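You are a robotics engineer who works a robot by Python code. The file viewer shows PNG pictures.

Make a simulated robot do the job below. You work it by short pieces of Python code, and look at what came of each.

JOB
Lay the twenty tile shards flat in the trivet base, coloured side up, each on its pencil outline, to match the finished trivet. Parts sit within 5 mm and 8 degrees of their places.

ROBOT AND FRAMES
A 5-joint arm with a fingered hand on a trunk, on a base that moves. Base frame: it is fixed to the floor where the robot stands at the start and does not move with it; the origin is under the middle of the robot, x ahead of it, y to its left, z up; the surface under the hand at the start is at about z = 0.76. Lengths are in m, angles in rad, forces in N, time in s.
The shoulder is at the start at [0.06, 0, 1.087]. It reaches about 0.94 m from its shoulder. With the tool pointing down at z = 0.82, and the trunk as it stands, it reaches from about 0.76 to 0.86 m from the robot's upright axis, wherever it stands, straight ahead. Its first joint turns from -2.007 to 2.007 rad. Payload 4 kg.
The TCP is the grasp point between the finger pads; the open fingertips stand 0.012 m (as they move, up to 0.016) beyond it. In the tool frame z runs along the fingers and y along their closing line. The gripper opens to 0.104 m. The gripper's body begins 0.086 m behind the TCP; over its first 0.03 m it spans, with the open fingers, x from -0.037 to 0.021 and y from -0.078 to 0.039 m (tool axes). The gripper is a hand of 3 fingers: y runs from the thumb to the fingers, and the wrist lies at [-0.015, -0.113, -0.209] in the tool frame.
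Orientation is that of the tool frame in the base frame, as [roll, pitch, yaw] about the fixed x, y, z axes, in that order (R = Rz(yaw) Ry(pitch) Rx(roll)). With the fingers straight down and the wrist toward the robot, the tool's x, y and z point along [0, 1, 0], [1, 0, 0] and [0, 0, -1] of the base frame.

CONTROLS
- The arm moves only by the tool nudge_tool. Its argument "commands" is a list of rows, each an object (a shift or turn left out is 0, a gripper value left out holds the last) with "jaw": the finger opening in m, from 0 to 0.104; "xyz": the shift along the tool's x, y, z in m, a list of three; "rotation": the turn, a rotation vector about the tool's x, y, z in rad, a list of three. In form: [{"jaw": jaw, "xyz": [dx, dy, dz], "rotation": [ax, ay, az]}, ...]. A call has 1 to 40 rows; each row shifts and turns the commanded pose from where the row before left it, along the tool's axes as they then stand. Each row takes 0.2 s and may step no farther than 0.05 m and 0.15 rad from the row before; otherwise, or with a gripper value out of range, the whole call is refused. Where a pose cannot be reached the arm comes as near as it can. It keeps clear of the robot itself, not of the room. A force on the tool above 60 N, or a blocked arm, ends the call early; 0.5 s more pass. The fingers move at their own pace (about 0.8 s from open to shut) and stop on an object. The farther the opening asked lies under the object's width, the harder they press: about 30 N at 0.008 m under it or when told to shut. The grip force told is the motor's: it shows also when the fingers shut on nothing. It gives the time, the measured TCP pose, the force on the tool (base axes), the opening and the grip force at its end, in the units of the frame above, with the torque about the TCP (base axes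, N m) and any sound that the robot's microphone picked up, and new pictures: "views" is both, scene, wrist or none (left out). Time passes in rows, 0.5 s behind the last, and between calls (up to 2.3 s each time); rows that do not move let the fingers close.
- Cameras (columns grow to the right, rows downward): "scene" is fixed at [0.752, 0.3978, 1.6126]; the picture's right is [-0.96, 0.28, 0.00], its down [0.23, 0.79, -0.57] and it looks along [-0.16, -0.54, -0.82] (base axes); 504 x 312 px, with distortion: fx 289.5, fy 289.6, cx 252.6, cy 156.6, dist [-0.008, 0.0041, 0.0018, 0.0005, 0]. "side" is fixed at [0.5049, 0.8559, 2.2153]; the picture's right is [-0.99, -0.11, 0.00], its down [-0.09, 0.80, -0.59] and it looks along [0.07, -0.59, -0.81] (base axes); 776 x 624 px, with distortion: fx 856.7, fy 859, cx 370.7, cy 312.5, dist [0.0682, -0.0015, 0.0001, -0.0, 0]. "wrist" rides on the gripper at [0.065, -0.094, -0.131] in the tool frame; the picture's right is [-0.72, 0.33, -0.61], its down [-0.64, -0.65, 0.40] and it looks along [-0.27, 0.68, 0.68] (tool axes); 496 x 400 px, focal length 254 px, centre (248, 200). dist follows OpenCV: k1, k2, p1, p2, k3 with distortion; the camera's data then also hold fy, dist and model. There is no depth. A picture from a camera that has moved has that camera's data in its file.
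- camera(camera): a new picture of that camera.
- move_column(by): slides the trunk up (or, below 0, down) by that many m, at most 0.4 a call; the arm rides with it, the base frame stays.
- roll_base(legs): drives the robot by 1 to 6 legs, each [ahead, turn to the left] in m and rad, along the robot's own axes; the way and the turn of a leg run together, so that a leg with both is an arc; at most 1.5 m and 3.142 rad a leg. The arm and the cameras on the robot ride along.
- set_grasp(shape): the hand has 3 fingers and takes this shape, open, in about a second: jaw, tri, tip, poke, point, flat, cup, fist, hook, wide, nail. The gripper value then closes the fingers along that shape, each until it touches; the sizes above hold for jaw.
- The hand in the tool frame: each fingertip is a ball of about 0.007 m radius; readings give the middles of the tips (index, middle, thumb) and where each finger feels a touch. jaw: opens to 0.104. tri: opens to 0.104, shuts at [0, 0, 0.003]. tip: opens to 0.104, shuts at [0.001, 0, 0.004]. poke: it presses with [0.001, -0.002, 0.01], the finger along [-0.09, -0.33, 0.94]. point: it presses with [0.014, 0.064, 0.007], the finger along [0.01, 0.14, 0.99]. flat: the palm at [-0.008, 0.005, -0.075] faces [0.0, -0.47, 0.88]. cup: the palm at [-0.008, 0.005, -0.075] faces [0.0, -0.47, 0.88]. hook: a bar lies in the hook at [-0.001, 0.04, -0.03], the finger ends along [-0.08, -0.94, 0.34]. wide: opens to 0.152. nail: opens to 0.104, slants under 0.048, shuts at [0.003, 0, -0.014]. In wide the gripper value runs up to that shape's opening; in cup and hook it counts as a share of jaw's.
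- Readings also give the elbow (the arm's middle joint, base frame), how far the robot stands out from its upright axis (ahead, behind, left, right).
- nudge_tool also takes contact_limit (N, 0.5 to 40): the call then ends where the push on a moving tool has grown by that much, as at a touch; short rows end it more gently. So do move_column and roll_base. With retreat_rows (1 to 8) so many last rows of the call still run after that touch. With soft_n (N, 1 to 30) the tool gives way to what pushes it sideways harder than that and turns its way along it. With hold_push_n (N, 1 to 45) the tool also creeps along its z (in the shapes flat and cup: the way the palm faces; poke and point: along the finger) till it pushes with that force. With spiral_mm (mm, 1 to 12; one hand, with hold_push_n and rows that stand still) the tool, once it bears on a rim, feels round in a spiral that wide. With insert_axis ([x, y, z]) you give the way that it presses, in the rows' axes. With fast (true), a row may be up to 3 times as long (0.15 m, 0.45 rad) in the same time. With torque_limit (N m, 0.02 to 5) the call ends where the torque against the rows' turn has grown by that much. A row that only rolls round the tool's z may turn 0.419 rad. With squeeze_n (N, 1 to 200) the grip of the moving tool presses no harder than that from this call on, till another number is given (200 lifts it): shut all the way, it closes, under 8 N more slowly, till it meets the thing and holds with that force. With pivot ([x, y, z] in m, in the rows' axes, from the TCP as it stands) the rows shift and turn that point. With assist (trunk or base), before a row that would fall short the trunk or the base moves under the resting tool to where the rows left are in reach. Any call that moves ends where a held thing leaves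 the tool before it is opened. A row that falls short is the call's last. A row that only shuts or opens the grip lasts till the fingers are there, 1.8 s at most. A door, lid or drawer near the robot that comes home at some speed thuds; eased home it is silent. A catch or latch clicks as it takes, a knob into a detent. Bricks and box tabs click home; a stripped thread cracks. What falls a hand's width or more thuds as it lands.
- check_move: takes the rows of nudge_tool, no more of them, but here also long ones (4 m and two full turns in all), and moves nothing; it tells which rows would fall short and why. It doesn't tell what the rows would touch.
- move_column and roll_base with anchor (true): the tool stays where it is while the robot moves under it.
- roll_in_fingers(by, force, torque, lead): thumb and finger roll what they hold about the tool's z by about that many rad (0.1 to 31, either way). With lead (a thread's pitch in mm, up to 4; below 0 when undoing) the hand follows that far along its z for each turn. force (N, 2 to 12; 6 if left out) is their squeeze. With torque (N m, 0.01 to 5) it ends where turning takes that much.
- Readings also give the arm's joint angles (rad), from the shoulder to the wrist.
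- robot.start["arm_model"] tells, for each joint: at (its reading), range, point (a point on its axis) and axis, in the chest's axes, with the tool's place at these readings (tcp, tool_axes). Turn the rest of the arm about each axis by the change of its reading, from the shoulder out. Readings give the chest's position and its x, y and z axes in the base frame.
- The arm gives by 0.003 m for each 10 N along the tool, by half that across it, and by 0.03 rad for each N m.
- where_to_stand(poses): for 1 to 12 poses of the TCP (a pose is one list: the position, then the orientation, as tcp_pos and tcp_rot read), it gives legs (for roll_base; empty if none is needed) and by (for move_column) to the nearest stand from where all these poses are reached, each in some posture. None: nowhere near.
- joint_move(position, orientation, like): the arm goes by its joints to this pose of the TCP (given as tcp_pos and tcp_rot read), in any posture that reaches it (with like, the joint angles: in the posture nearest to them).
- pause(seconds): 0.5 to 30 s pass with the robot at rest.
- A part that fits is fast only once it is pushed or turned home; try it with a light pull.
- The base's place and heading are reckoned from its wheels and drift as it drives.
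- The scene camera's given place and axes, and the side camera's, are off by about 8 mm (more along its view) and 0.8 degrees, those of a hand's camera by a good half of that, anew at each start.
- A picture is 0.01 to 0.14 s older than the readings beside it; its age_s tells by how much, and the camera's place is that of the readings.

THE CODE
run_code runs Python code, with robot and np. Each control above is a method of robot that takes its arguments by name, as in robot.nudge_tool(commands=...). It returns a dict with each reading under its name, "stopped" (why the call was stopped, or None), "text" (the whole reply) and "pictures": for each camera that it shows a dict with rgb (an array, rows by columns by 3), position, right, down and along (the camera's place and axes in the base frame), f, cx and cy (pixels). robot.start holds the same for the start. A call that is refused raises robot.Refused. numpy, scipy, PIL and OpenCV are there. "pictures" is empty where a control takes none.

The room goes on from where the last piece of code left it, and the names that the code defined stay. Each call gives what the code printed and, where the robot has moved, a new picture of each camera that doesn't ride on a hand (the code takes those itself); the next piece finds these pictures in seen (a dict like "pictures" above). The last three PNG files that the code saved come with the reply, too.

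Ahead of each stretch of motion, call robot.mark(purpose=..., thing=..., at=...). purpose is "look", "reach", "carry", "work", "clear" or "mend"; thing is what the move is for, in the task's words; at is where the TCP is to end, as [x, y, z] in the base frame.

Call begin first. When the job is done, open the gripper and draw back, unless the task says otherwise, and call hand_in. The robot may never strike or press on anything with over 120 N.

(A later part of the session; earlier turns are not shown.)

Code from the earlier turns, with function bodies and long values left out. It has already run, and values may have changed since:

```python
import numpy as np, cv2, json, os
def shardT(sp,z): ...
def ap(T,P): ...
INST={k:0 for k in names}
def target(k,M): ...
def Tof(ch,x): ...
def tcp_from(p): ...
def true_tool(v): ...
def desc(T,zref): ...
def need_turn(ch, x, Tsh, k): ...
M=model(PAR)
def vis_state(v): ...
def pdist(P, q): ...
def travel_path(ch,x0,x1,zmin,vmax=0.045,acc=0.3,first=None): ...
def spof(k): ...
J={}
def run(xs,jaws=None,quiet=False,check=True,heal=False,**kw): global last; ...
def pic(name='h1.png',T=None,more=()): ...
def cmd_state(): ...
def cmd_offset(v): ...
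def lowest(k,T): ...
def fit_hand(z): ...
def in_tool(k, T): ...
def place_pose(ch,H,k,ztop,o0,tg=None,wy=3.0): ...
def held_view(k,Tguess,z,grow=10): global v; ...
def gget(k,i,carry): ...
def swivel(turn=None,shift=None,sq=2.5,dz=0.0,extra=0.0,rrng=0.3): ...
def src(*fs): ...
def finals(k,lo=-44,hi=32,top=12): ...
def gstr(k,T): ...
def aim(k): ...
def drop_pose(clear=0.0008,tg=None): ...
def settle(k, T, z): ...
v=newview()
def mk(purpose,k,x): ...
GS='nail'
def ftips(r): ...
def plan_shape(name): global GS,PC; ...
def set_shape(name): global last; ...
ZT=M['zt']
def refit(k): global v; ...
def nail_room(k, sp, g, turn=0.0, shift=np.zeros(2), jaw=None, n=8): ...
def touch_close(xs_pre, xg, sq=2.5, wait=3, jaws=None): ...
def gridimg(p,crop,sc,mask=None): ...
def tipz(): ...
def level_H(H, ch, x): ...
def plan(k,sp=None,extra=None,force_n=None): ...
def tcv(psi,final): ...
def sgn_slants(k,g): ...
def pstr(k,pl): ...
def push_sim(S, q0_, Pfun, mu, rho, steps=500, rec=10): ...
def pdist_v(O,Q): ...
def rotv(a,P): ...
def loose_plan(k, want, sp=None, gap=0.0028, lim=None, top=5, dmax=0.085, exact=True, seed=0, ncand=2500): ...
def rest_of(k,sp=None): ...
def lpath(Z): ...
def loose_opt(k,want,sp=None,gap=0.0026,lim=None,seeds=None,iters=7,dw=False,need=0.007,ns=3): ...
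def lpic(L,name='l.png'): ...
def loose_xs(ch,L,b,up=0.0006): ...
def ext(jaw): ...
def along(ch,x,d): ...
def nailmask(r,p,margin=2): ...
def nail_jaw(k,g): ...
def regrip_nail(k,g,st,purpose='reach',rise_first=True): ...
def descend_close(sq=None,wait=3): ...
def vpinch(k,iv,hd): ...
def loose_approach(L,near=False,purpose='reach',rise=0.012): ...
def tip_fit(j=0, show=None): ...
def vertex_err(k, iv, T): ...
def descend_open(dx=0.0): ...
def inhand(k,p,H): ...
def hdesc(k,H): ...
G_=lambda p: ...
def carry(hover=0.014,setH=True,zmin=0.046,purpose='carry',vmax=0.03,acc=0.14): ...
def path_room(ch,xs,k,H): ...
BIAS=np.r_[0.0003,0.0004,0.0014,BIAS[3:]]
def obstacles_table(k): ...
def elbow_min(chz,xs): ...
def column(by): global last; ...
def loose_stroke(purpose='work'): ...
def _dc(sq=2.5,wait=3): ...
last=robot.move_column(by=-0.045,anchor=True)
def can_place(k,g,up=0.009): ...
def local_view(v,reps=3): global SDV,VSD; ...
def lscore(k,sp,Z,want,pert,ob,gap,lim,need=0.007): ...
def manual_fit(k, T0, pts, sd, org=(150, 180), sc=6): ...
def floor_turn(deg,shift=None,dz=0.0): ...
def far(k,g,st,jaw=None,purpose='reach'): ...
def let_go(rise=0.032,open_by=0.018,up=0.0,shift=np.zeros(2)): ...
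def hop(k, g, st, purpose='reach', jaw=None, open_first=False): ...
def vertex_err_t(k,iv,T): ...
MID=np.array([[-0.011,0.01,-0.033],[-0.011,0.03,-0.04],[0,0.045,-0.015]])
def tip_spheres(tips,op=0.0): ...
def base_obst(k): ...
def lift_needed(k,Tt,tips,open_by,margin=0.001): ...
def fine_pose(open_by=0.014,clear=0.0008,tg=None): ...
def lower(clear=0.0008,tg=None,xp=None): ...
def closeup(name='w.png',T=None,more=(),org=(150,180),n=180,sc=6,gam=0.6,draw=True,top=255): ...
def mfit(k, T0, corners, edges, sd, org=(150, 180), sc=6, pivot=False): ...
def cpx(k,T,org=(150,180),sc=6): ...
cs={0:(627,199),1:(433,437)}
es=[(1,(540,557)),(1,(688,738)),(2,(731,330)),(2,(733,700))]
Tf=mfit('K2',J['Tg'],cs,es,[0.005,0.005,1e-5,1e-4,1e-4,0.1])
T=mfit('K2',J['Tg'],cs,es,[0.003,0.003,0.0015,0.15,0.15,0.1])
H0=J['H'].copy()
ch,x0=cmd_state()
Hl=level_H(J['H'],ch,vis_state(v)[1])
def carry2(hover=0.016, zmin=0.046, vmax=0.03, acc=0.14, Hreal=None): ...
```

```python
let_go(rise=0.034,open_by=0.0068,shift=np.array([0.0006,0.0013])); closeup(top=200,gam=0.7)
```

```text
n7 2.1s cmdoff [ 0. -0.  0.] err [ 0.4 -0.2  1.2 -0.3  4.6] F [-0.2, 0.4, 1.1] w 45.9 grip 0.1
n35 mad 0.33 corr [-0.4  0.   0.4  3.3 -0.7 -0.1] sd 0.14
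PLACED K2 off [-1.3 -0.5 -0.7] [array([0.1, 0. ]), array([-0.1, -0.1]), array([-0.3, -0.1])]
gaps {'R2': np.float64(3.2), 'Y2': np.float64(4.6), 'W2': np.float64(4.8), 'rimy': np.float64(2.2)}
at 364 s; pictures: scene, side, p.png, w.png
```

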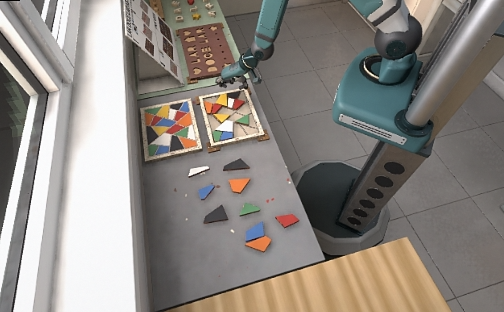

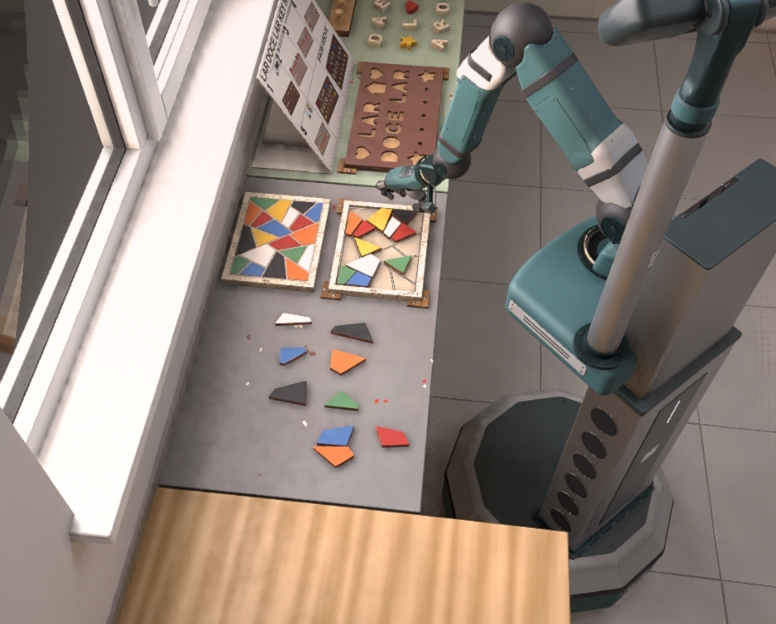

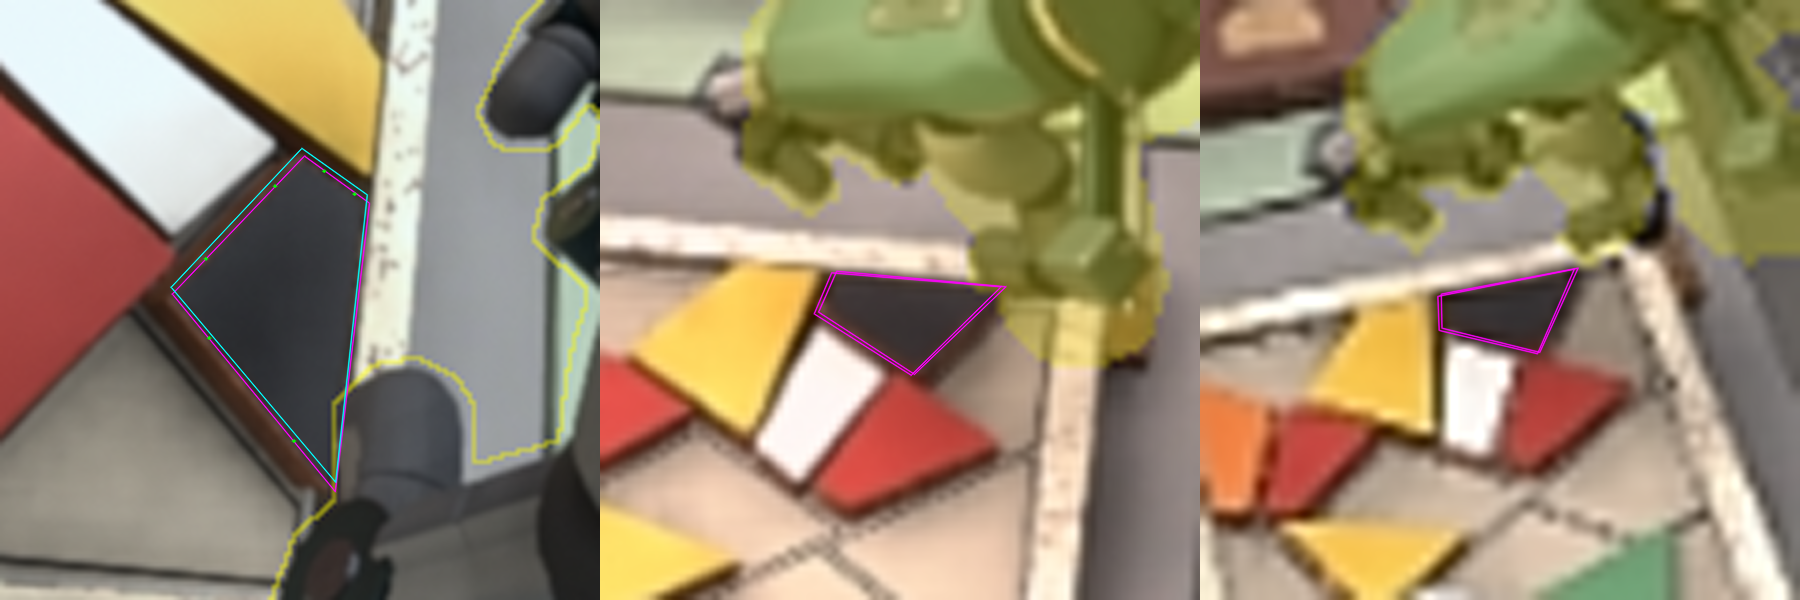

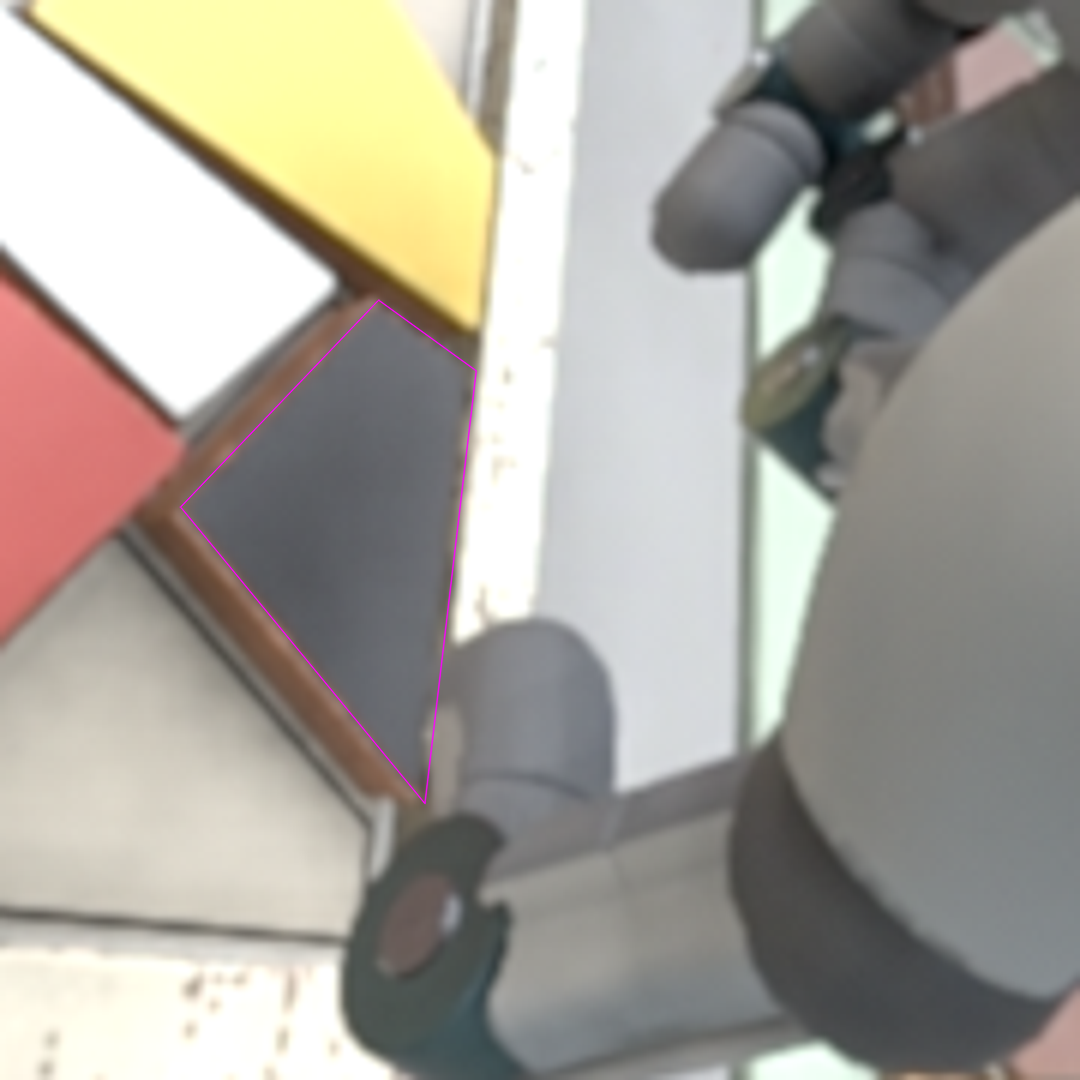

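```python
plan_shape('tip'); k='W3'; finals(k); print(spof(k),rest_of(k))
LGOAL=lambda E:np.maximum(0,0.80-E[:,0])*300
LL=loose_opt(k,92,ns=3,iters=7,need=0.009,lim=(-46,45)); LGOAL=None; lpic(LL); plan_shape('nail')
```

```text
i169 psi -1 slant [29. 14.] w 22 off 0.1 corner 25.5 rob 29 [['G3'], ['rim']]
  i170 psi 1 slant [26. 11.] w 22 off 0.1 corner 24.9 rob 27 [['G3'], ['rim']]
  i171 psi 3 slant [23.  8.] w 22 off 0.1 corner 24.2 rob 24 [['G3'], ['rim']]
  i172 psi 5 slant [20.  5.] w 22 off 0.1 corner 23.6 rob 21 [['G3'], ['rim']]
  i173 psi 7 slant [17.  2.] w 22 off 0.1 corner 23.0 rob 18 [['G3'], ['rim']]
  i174 psi 9 slant [14. -1.] w 21 off 0.2 corner 22.4 rob 14 [['G3'], ['rim']]
  i175 psi 11 slant [11. -4.] w 21 off 0.2 corner 21.7 rob 11 [['G3'], ['rim']]
  i176 psi 13 slant [ 8. -7.] w 21 off 0.2 corner 21.1 rob 8 [['G3'], ['rim']]
  i177 psi 15 slant [  5. -10.] w 21 off 0.2 corner 20.5 rob 10 [['G3'], ['rim']]
  i178 psi 17 slant [  2. -13.] w 22 off -0.3 corner 19.3 rob 13 [['G3'], ['rim']]
  i179 psi 19 slant [ -1. -16.] w 22 off -0.2 corner 18.7 rob 16 [['G3'], ['rim']]
  i0 psi 21 slant [-19.  -4.] w 22 off 0.2 corner 18.0 rob 20 [['G3'], ['rim']]
  i1 psi 23 slant [-22.  -7.] w 22 off 0.1 corner 17.3 rob 23 [['G3'], ['rim']]
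  i2 psi 25 slant [-25. -10.] w 22 off 0.1 corner 16.7 rob 26 [['G3'], ['rim']]
  i3 psi 27 slant [-28. -13.] w 23 off 0.1 corner 16.0 rob 28 [['G3'], ['rim']]
[ 0.78372155 -0.16196439 -1.39507961] 102.54814489691309
  sc 5.5 psi0 -44 hand turn 89 w 37 -> got 84 (84..85) shift [16. -1.] room 30.0 corner 5.1
  sc 5.5 psi0 -44 hand turn 89 w 37 -> got 84 (84..85) shift [16. -1.] room 30.0 corner 5.1
  sc 5.7 psi0 -44 hand turn 88 w 37 -> got 84 (84..85) shift [16. -7.] room 26.4 corner 5.3
BEST sc 11.0 psi -45>45 w 36+0 push [0. 1.] -> got 86 sd 0.9 (84..87) shift [17.  2.] room 30.0 corner 5.3 gap 2.6
at 364 s; pictures: l.png
```

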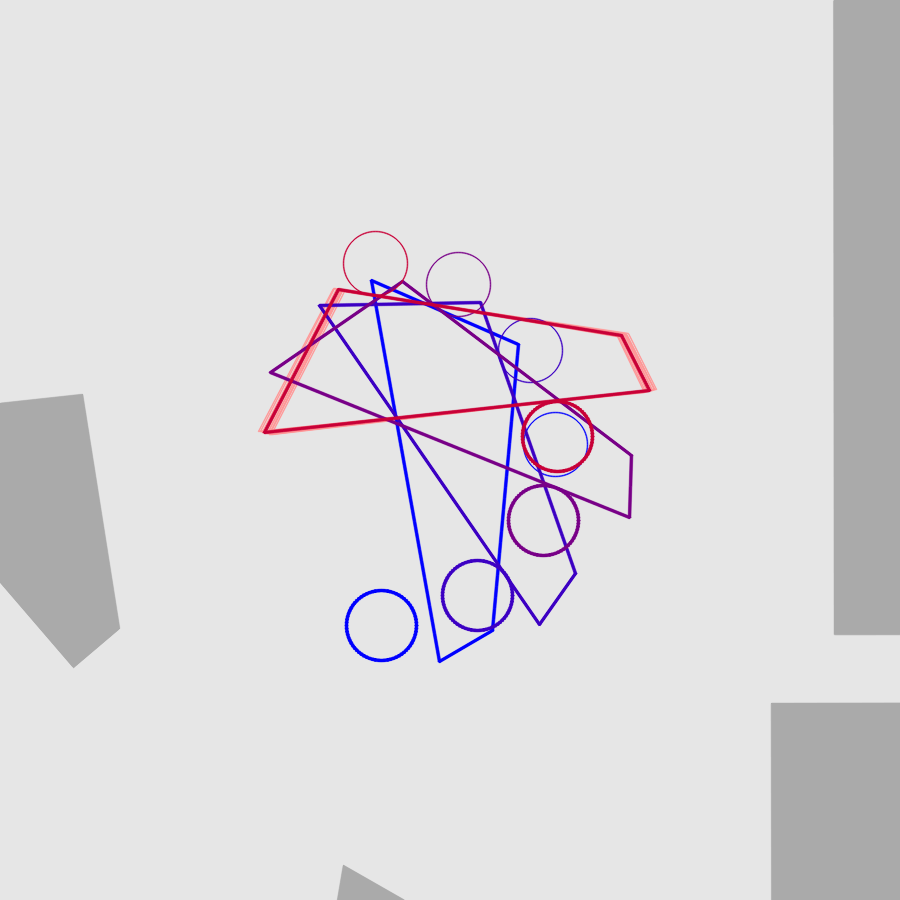

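```python
def body_low(xs,ch=None):
    # least height of the hand body's box and the curled middle finger above what lies under them
    ch=cmd_state()[0] if ch is None else ch; big=[O for O in obstacles_table('none') if np.ptp(O,axis=0).max()>0.12 and np.ptp(O,axis=0).max()<0.4]; best=(9,None)
    B=np.array([[x,y,z] for x in (-0.037,0.021) for y in np.linspace(-0.078,0.039,5) for z in (-0.086,-0.116)])
    for x in xs:
        T=Tof(ch,x)
        for P,r_ in [(p,0.0) for p in ap(T,B)]+[(p,0.009) for p in ap(T,MID[:2])]:
            top=ZT+(0.019 if any(pdist(O,P[:2])<r_ for O in big) else 0.008)
            if P[2]-r_-top<best[0]: best=(P[2]-r_-top,P.round(3))
    return round(best[0]*1e3,1),best[1]
plan_shape('tip'); ch,x0=cmd_state(); print(body_low(loose_xs(ch,LL,np.zeros(5)))); plan_shape('nail')
```

```text
(np.float64(12.3), array([ 0.752, -0.196,  0.791]))
at 364 s; pictures: scene, side
```

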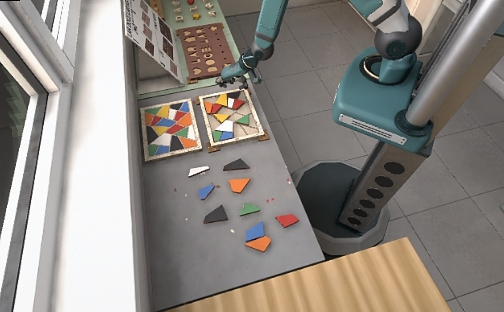

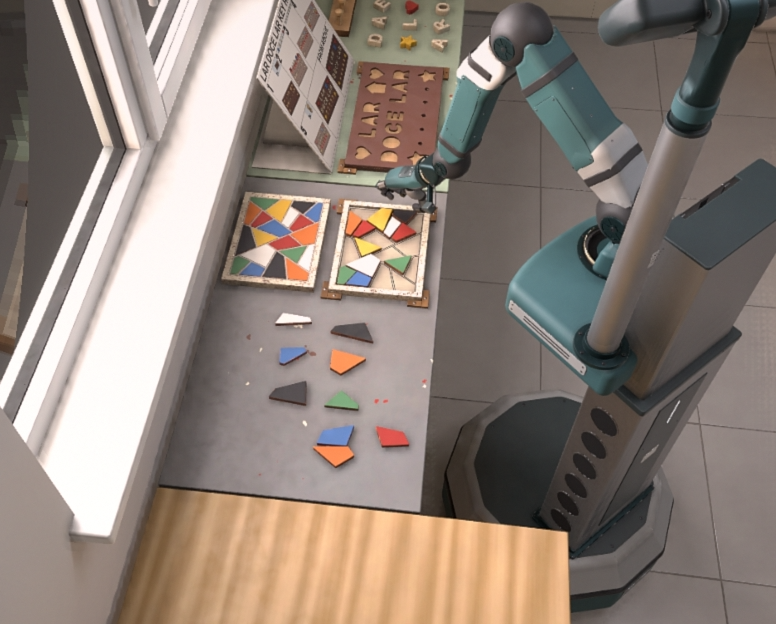

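```python
def to_sweep(L):
    ch,x0=cmd_state(); old=GS; plan_shape('tip'); xg=loose_xs(ch,L,BIAS)[0]; plan_shape(old); mk('reach',L['k'],xg)
    if GS!='tip': set_shape('tip')
    loose_approach(L)
to_sweep(LL); fv=pic('p.png')
```

```text
shape tip 0.9s w 96 None
  n11 4.1s cmdoff [ 0. -0.  0.] err [-0.1 -0.2  0.5  1.  -1.2] F [-0.3, -0.1, 0.4] w 35.6 grip 0.0
n27 mad 0.24 corr [ 0.5 -0.1 -0.9 -3.8 -0.7  0.8] sd 0.30 cmd-seen [ 0.5 -1.  -0.2 -2.8 -2.1] shard moved [-0.1 -0.1  0.1] [array([-0.2,  0.2]), array([0., 0.]), array([ 0.1, -0. ])]
at 369 s; pictures: scene, side, p.png
```

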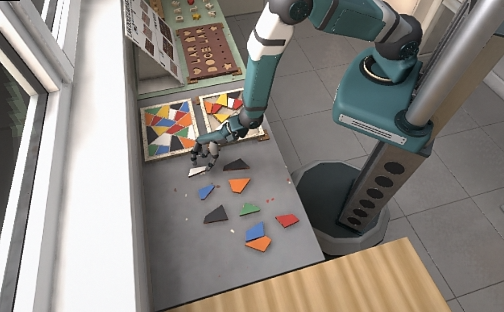

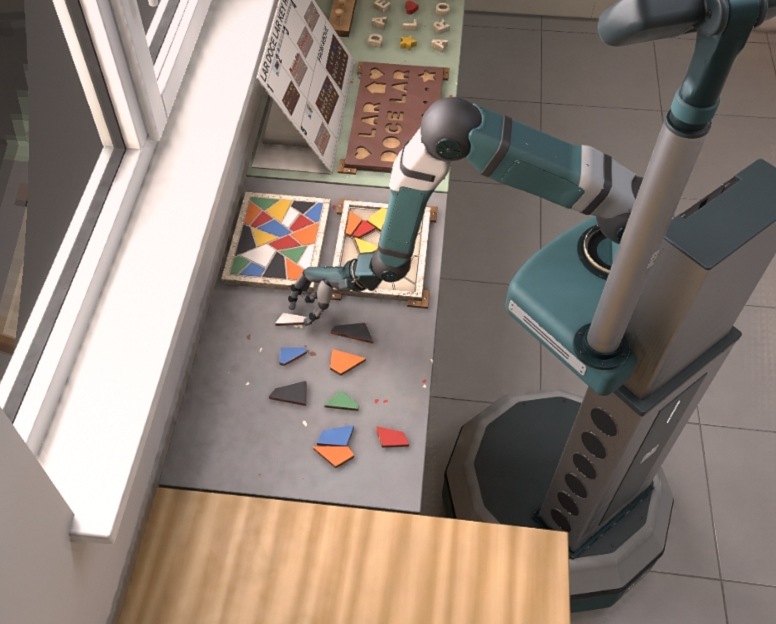

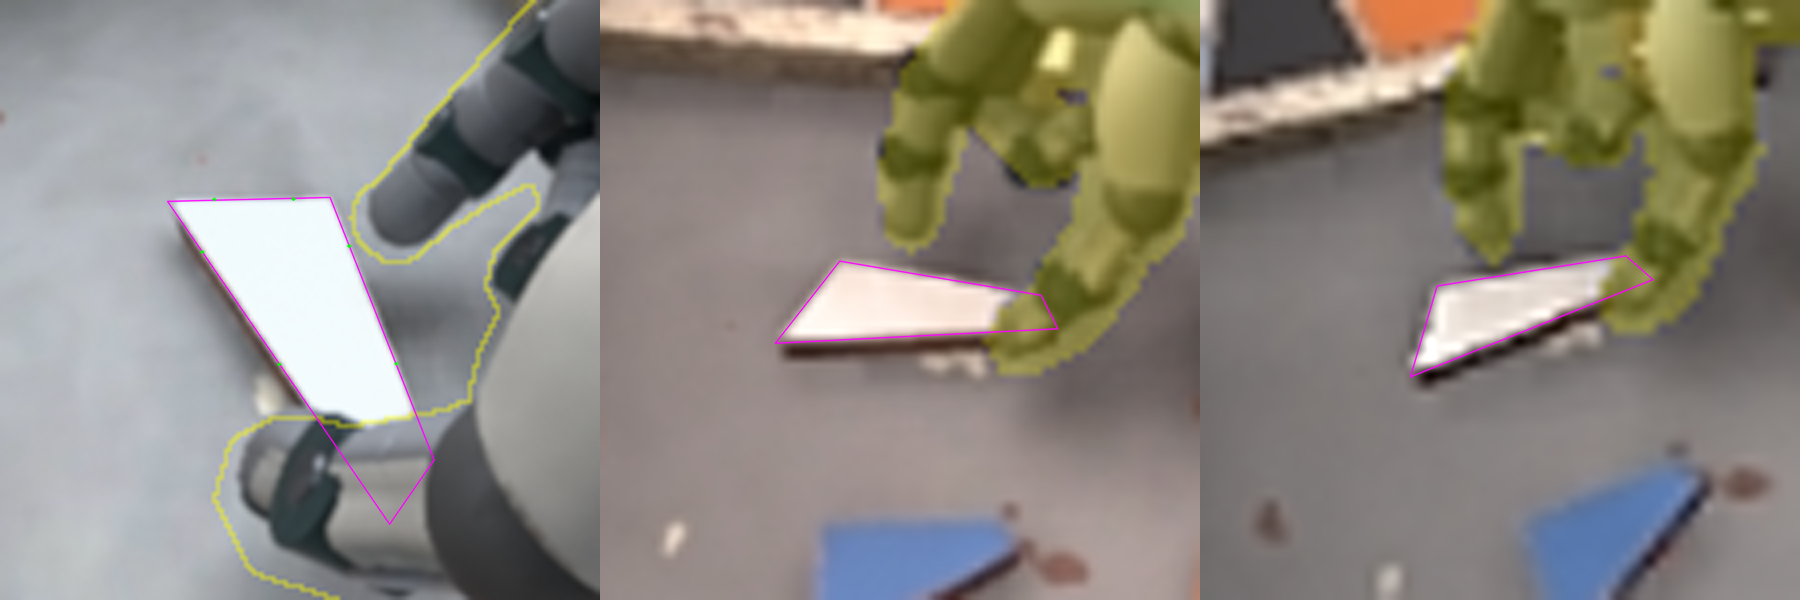

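```python
loose_stroke(); fv=pic('p.png')
g=gget('W3',176,True); print(nail_room('W3',spof('W3'),g,np.radians(rest_of('W3'))))
```

```text
n22 4.8s cmdoff [ 1.  0. -0.] err [ 1.1  1.3  0.1  3.8 -1.5] F [-0.6, 0.0, 1.0] w 35.5 grip 0.1
   >> touch: [-, -, [-0.0015, -0.0213, 0.0082]]
n7 mad 0.09 corr [ 0.2  1.4 -0.5  5.4 -1.4  0.8] sd 0.35 balls [7.7 9.8] cmd-seen [ 1.   2.   1.  -7.6  4.9]
expect xy [ 800.5 -159.8] top 8.0 yaw 6.2 tilt(0.0,0.0)
found  xy [ 800.1 -159.6] top 8.0 yaw 4.7 tilt(-0.0,0.0) [array([0.1, 0.2]), array([0. , 0.3]), array([0.2, 0.1])]
rest 18.1
0.05257704191620469
at 374 s; pictures: scene, side, p.png
```

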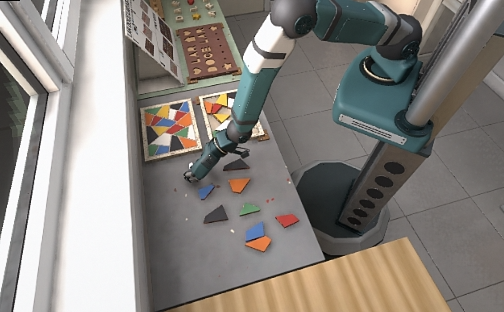

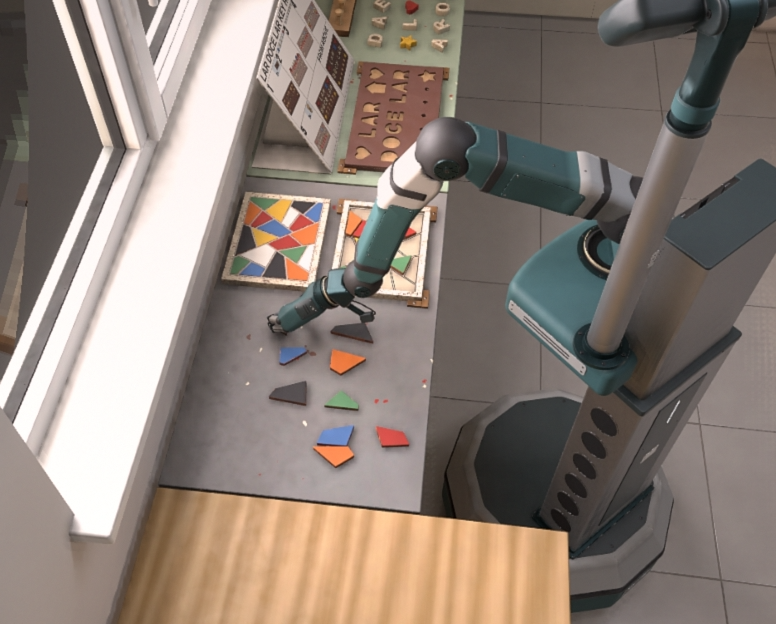

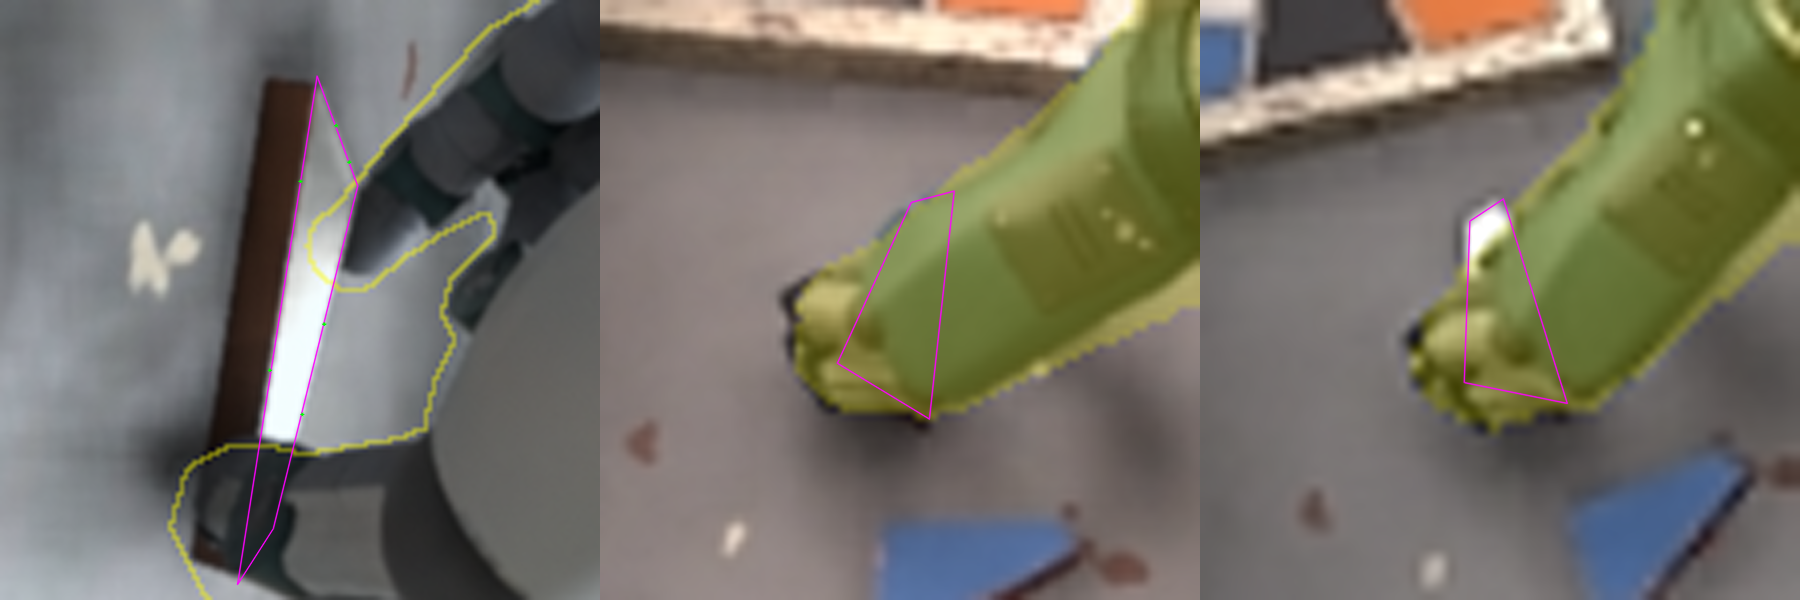

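```python
regrip_nail('W3',g,dict(a=0,b=rest_of('W3'),final=True)); fv=pic('p.png')
```

```text
regrip slant [ 8. -7.] w 21 off 0.2 corner 21.1 jaw 29 psi -5 nail room 52.6
  n2 1.0s cmdoff [ 0. -0.  0.] err [ 0.8  0.4 -0.6  0.7  0.2] F [-0.1, 0.5, -0.4] w 35.2 grip 0.1
  shape nail 0.9s w 91 None
  n10 4.1s cmdoff [ 0. -0. -0.] err [-0.2 -0.2 -0.8  0.5 -0.6] F [0.3, -0.7, 1.0] w 30.4 grip 0.1
n11 mad 0.17 corr [ 0.7  0.7  0.  -1.  -1.8  1.6] sd 0.35 cmd-seen [ 1.4  0.   0.5 -0.9  1.5] shard moved [1.2 0.4 0.6] [array([ 0.1, -0.1]), array([-0.,  0.]), array([-0.1,  0. ])]
at 379 s; pictures: scene, side, p.png
```

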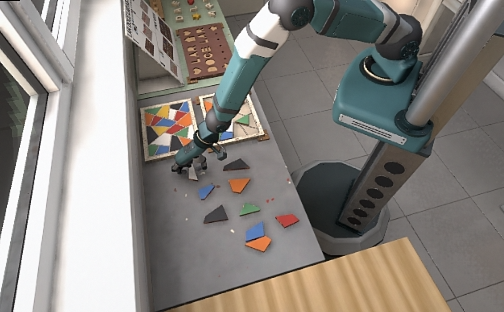

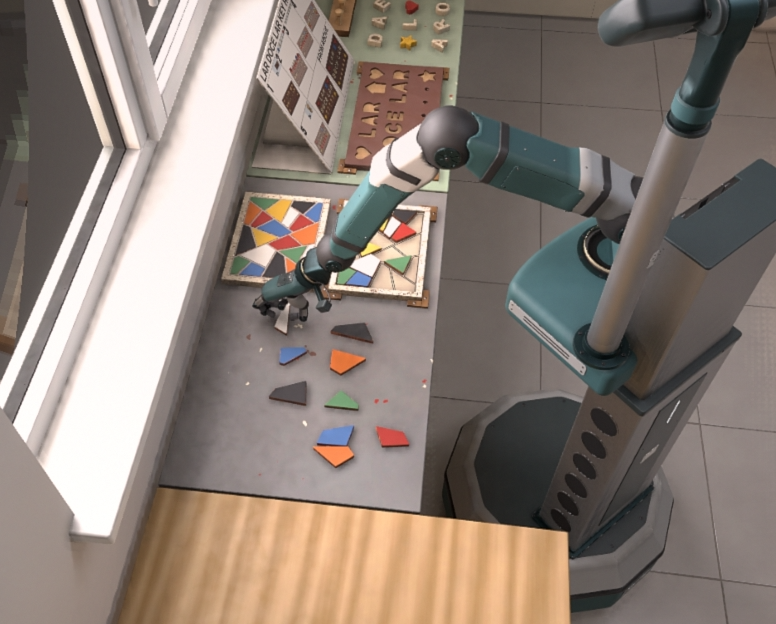

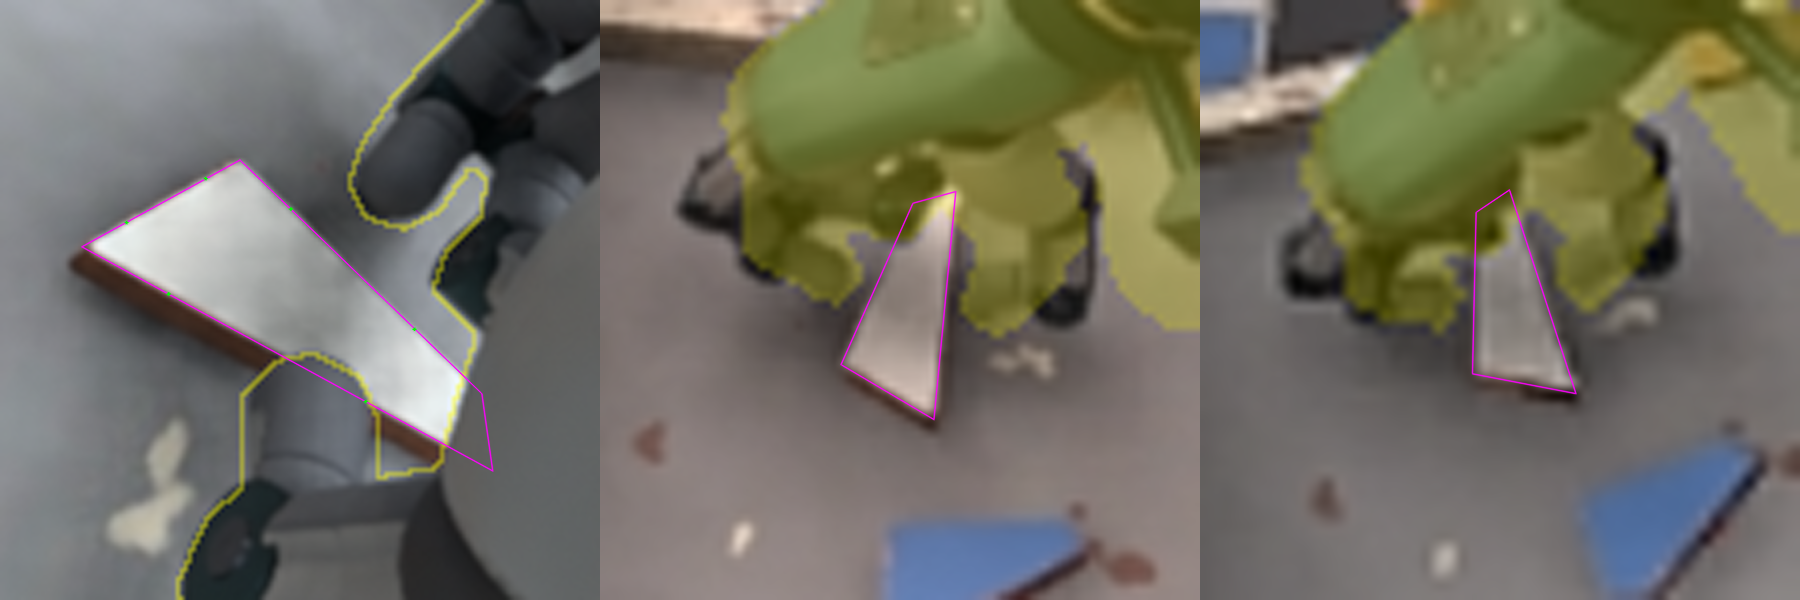

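```python
def need_now(): return np.degrees(need_turn(cmd_state()[0],vis_state(v)[1],J['T'],J['k']))
descend_close(); nd=need_now(); print('need',nd)
if last['gripper_force']>2 and abs(last['gripper_width']-J['g']['w']+0.0037)<0.002 and abs(nd-18)<5:
    J['st']=dict(a=0,b=nd,final=True); swivel(sq=4,shift=np.zeros(2))
fv=pic('p.png'); closeup()
```

```text
n10 2.9s cmdoff [-0. -0.  0.] err [0.3 1.2 1.8 3.5 1.5] F [0.3, -0.1, 0.0] w 17.4 grip 4.5
   >> mean force: [-0.28, -0.47, 0.56]
   >> touch: [[0.0038, 0.0108, -0.0132], -, [0.005, -0.0117, -0.0148]]
   >> a touch in row 7; it went on from row 8
n11 mad 0.27 corr [-0.3  0.7 -1.1  0.6 -5.7  2. ] sd 0.33 cmd-plan [ 0.3  0.2 -1.3  2.6 -0.9] cmd-seen [ 1.3 -0.3  0.3 -2.7  1.1] balls [5.7 6.3]
was xy [ 801.2 -159.2] top 8.0 yaw 5.3 tilt(0.0,0.0)
now xy [ 802.9 -158.4] top 8.0 yaw 4.9 tilt(0.0,-0.0) [array([ 0., -0.]), array([-0. , -0.1]), array([-0.5,  0. ])] slant [-8.  7.] off -0.9 w 21.2
need 19.045905159537746
turn 18.4 shift [0. 0.] psi end 14
  n5 1.4s cmdoff [ 0.  0. -0.] err [ 0.2 -0.8 -0.4  1.1 -3.6] F [-0.7, 0.0, 1.6] w 17.1 grip 3.8
   >> touch: [[0.0042, 0.0101, -0.0127], -, [0.0044, -0.0108, -0.0144]]
n16 mad 0.23 corr [ 1.   0.6 -1.2  1.6 -4.8  0.8] sd 0.28 balls [6.7 7.4] cmd-seen [ 1.6  0.5  0.8 -7.2  3.6]
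expect xy [ 802.3 -158.3] top 8.0 yaw 23.3 tilt(0.0,-0.0)
free   xy [ 803.  -158.8] top 7.8 yaw 20.9 tilt(-0.6,1.0) [array([-0.,  0.]), array([ 0., -0.]), array([-0.,  0.])]
flat   xy [ 802.7 -158.5] top 8.0 yaw 21.6 tilt(-0.0,0.0) [array([-0.2,  0.2]), array([ 0.1, -0. ]), array([0.2, 0. ])] slant [-11.   4.] off -1.3 w 21.1
still needs 1.7
at 384 s; pictures: scene, side, p.png, w.png
```

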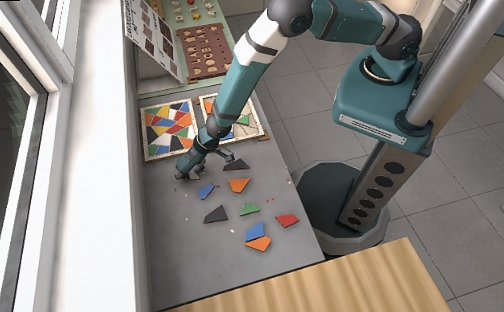

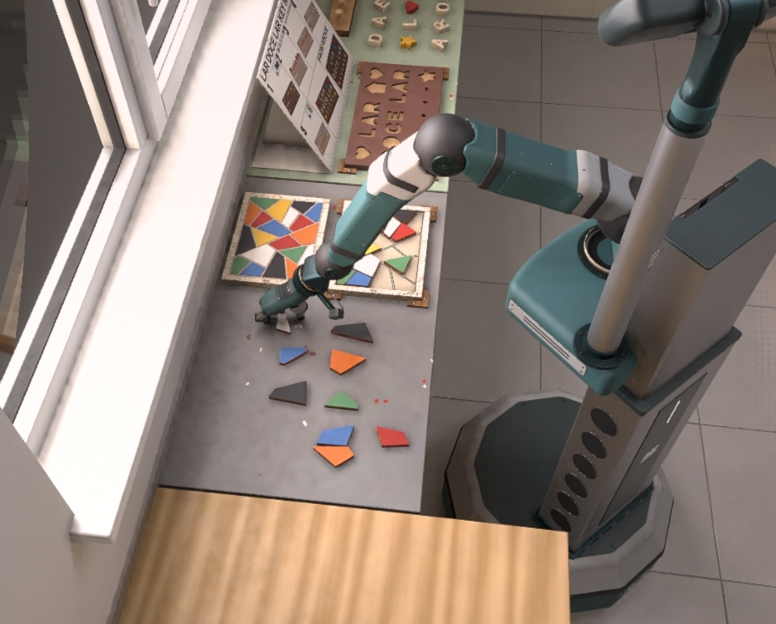

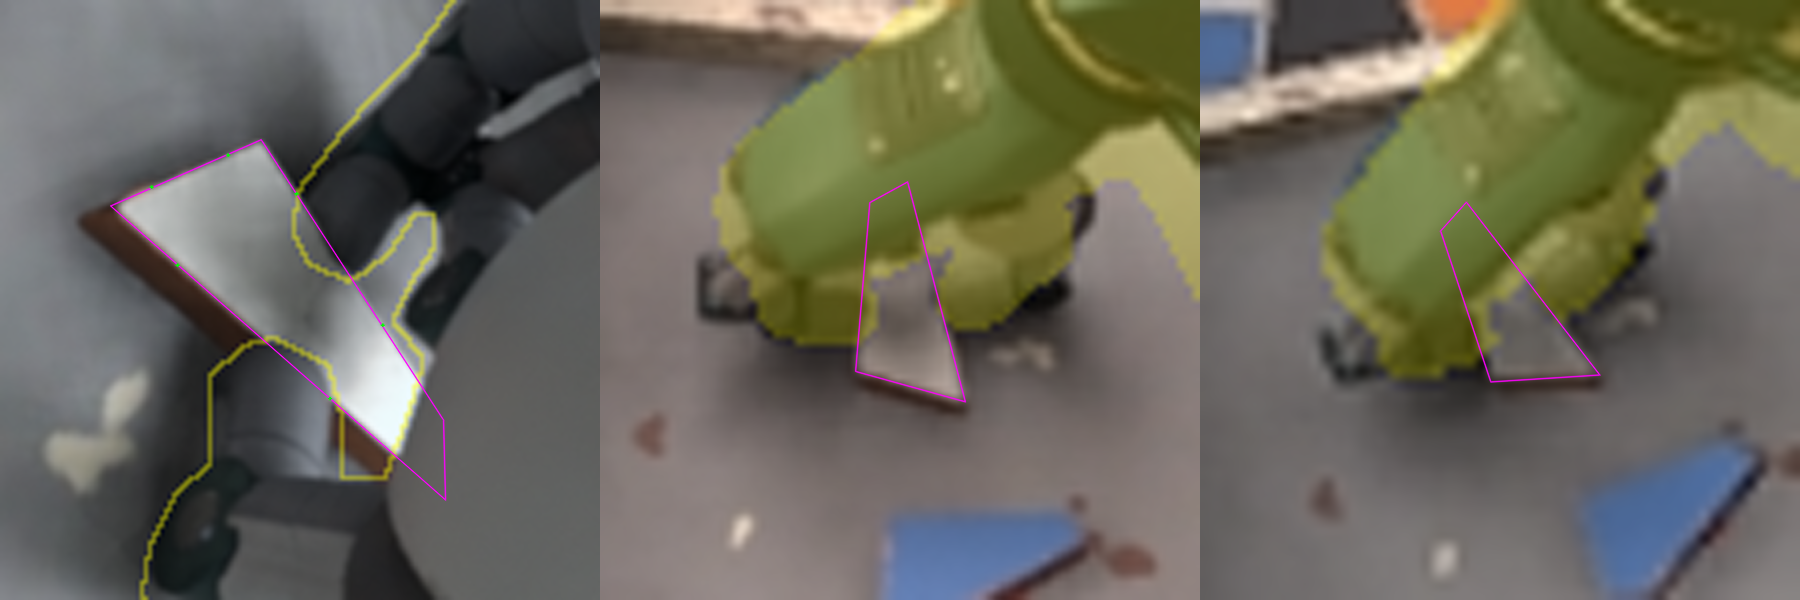

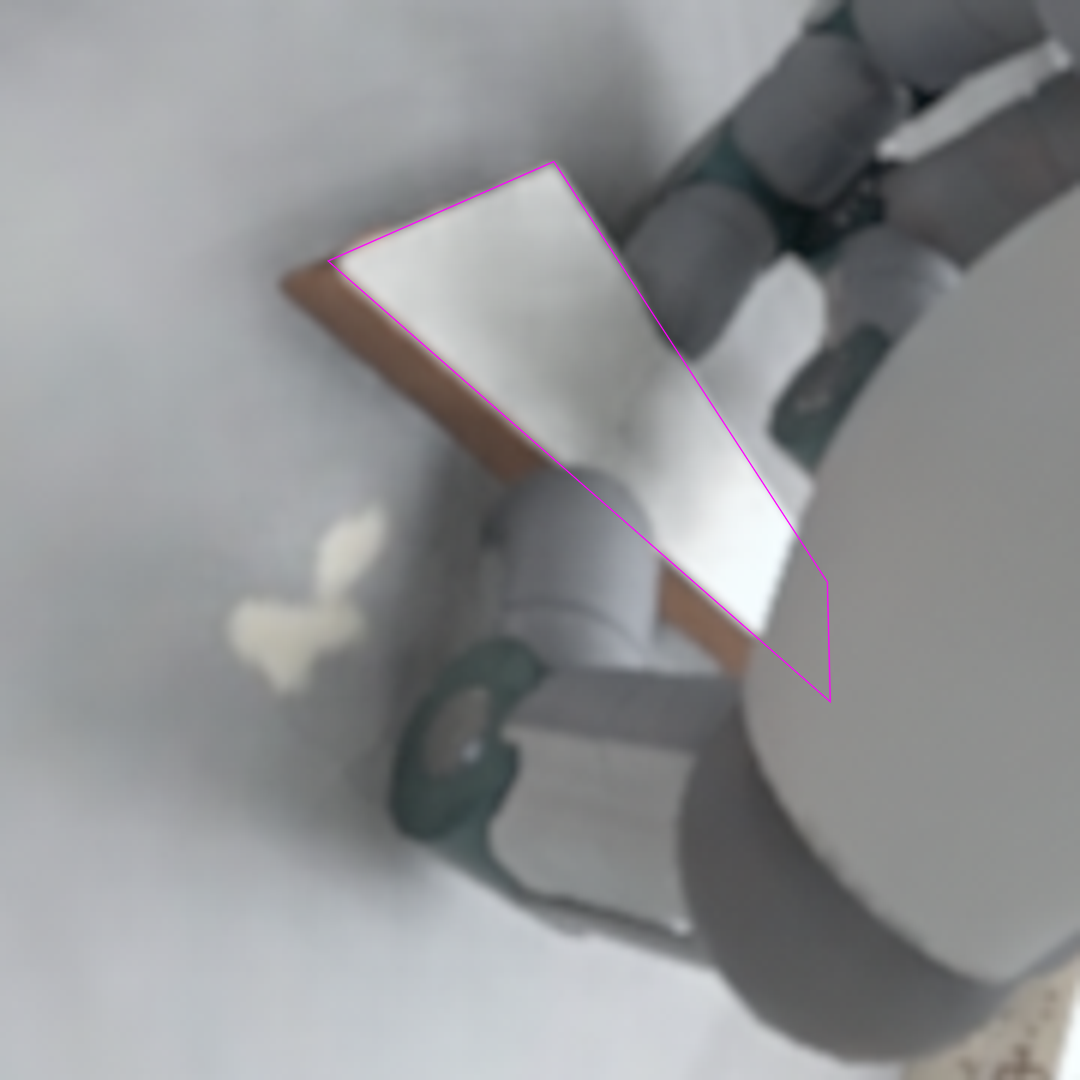

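```python
print(can_place('W3',J['g']))
carry(hover=0.016); fv=pic('p.png',more=[('W3',shardT(target('W3',M),M['zf']+M['th']+0.016))]); closeup(); xp=drop_pose()
```

```text
True
plan xy [ 545.4 -318.3] top 24.0 yaw 0.1 tilt(-0.0,-0.1)
least room under the shard on the way 9.2
  n19 4.1s cmdoff [-0.  0. -0.] err [ 0.9 -0.7  1.4 -2.7 -3.1] F [-1.2, 1.3, -0.7] w 16.8 grip 3.8
   >> touch: [[0.0031, 0.0107, -0.0134], -, [0.0032, -0.011, -0.0153]]
n29 mad 0.40 corr [ 1.5 -0.1  2.2 -0.3  1.5 -4. ] sd 0.30 cmd-seen [-0.7  1.4  1.5  0.5 11.2]
rigid xy [ 546.4 -319.1] top 23.8 yaw 0.6 tilt(0.1,0.3)
fit   xy [ 546.8 -318.4] top 23.7 yaw 2.6 tilt(0.0,-7.3) [array([ 0.3, -0.2])] low 10.4
off target [ 1.4 -0.1  2.5]
gaps {'G3': np.float64(0.6), 'rimx': np.float64(2.8)}
aim [ 0.1  0.  -0. ] plan xy [ 545.4 -318.3] top 16.6 yaw 0.1 tilt(-0.2,-1.6) under tips [['G3'], ['rim']] tip lows [8.8 8.9]
at 388 s; pictures: scene, side, p.png, w.png
```

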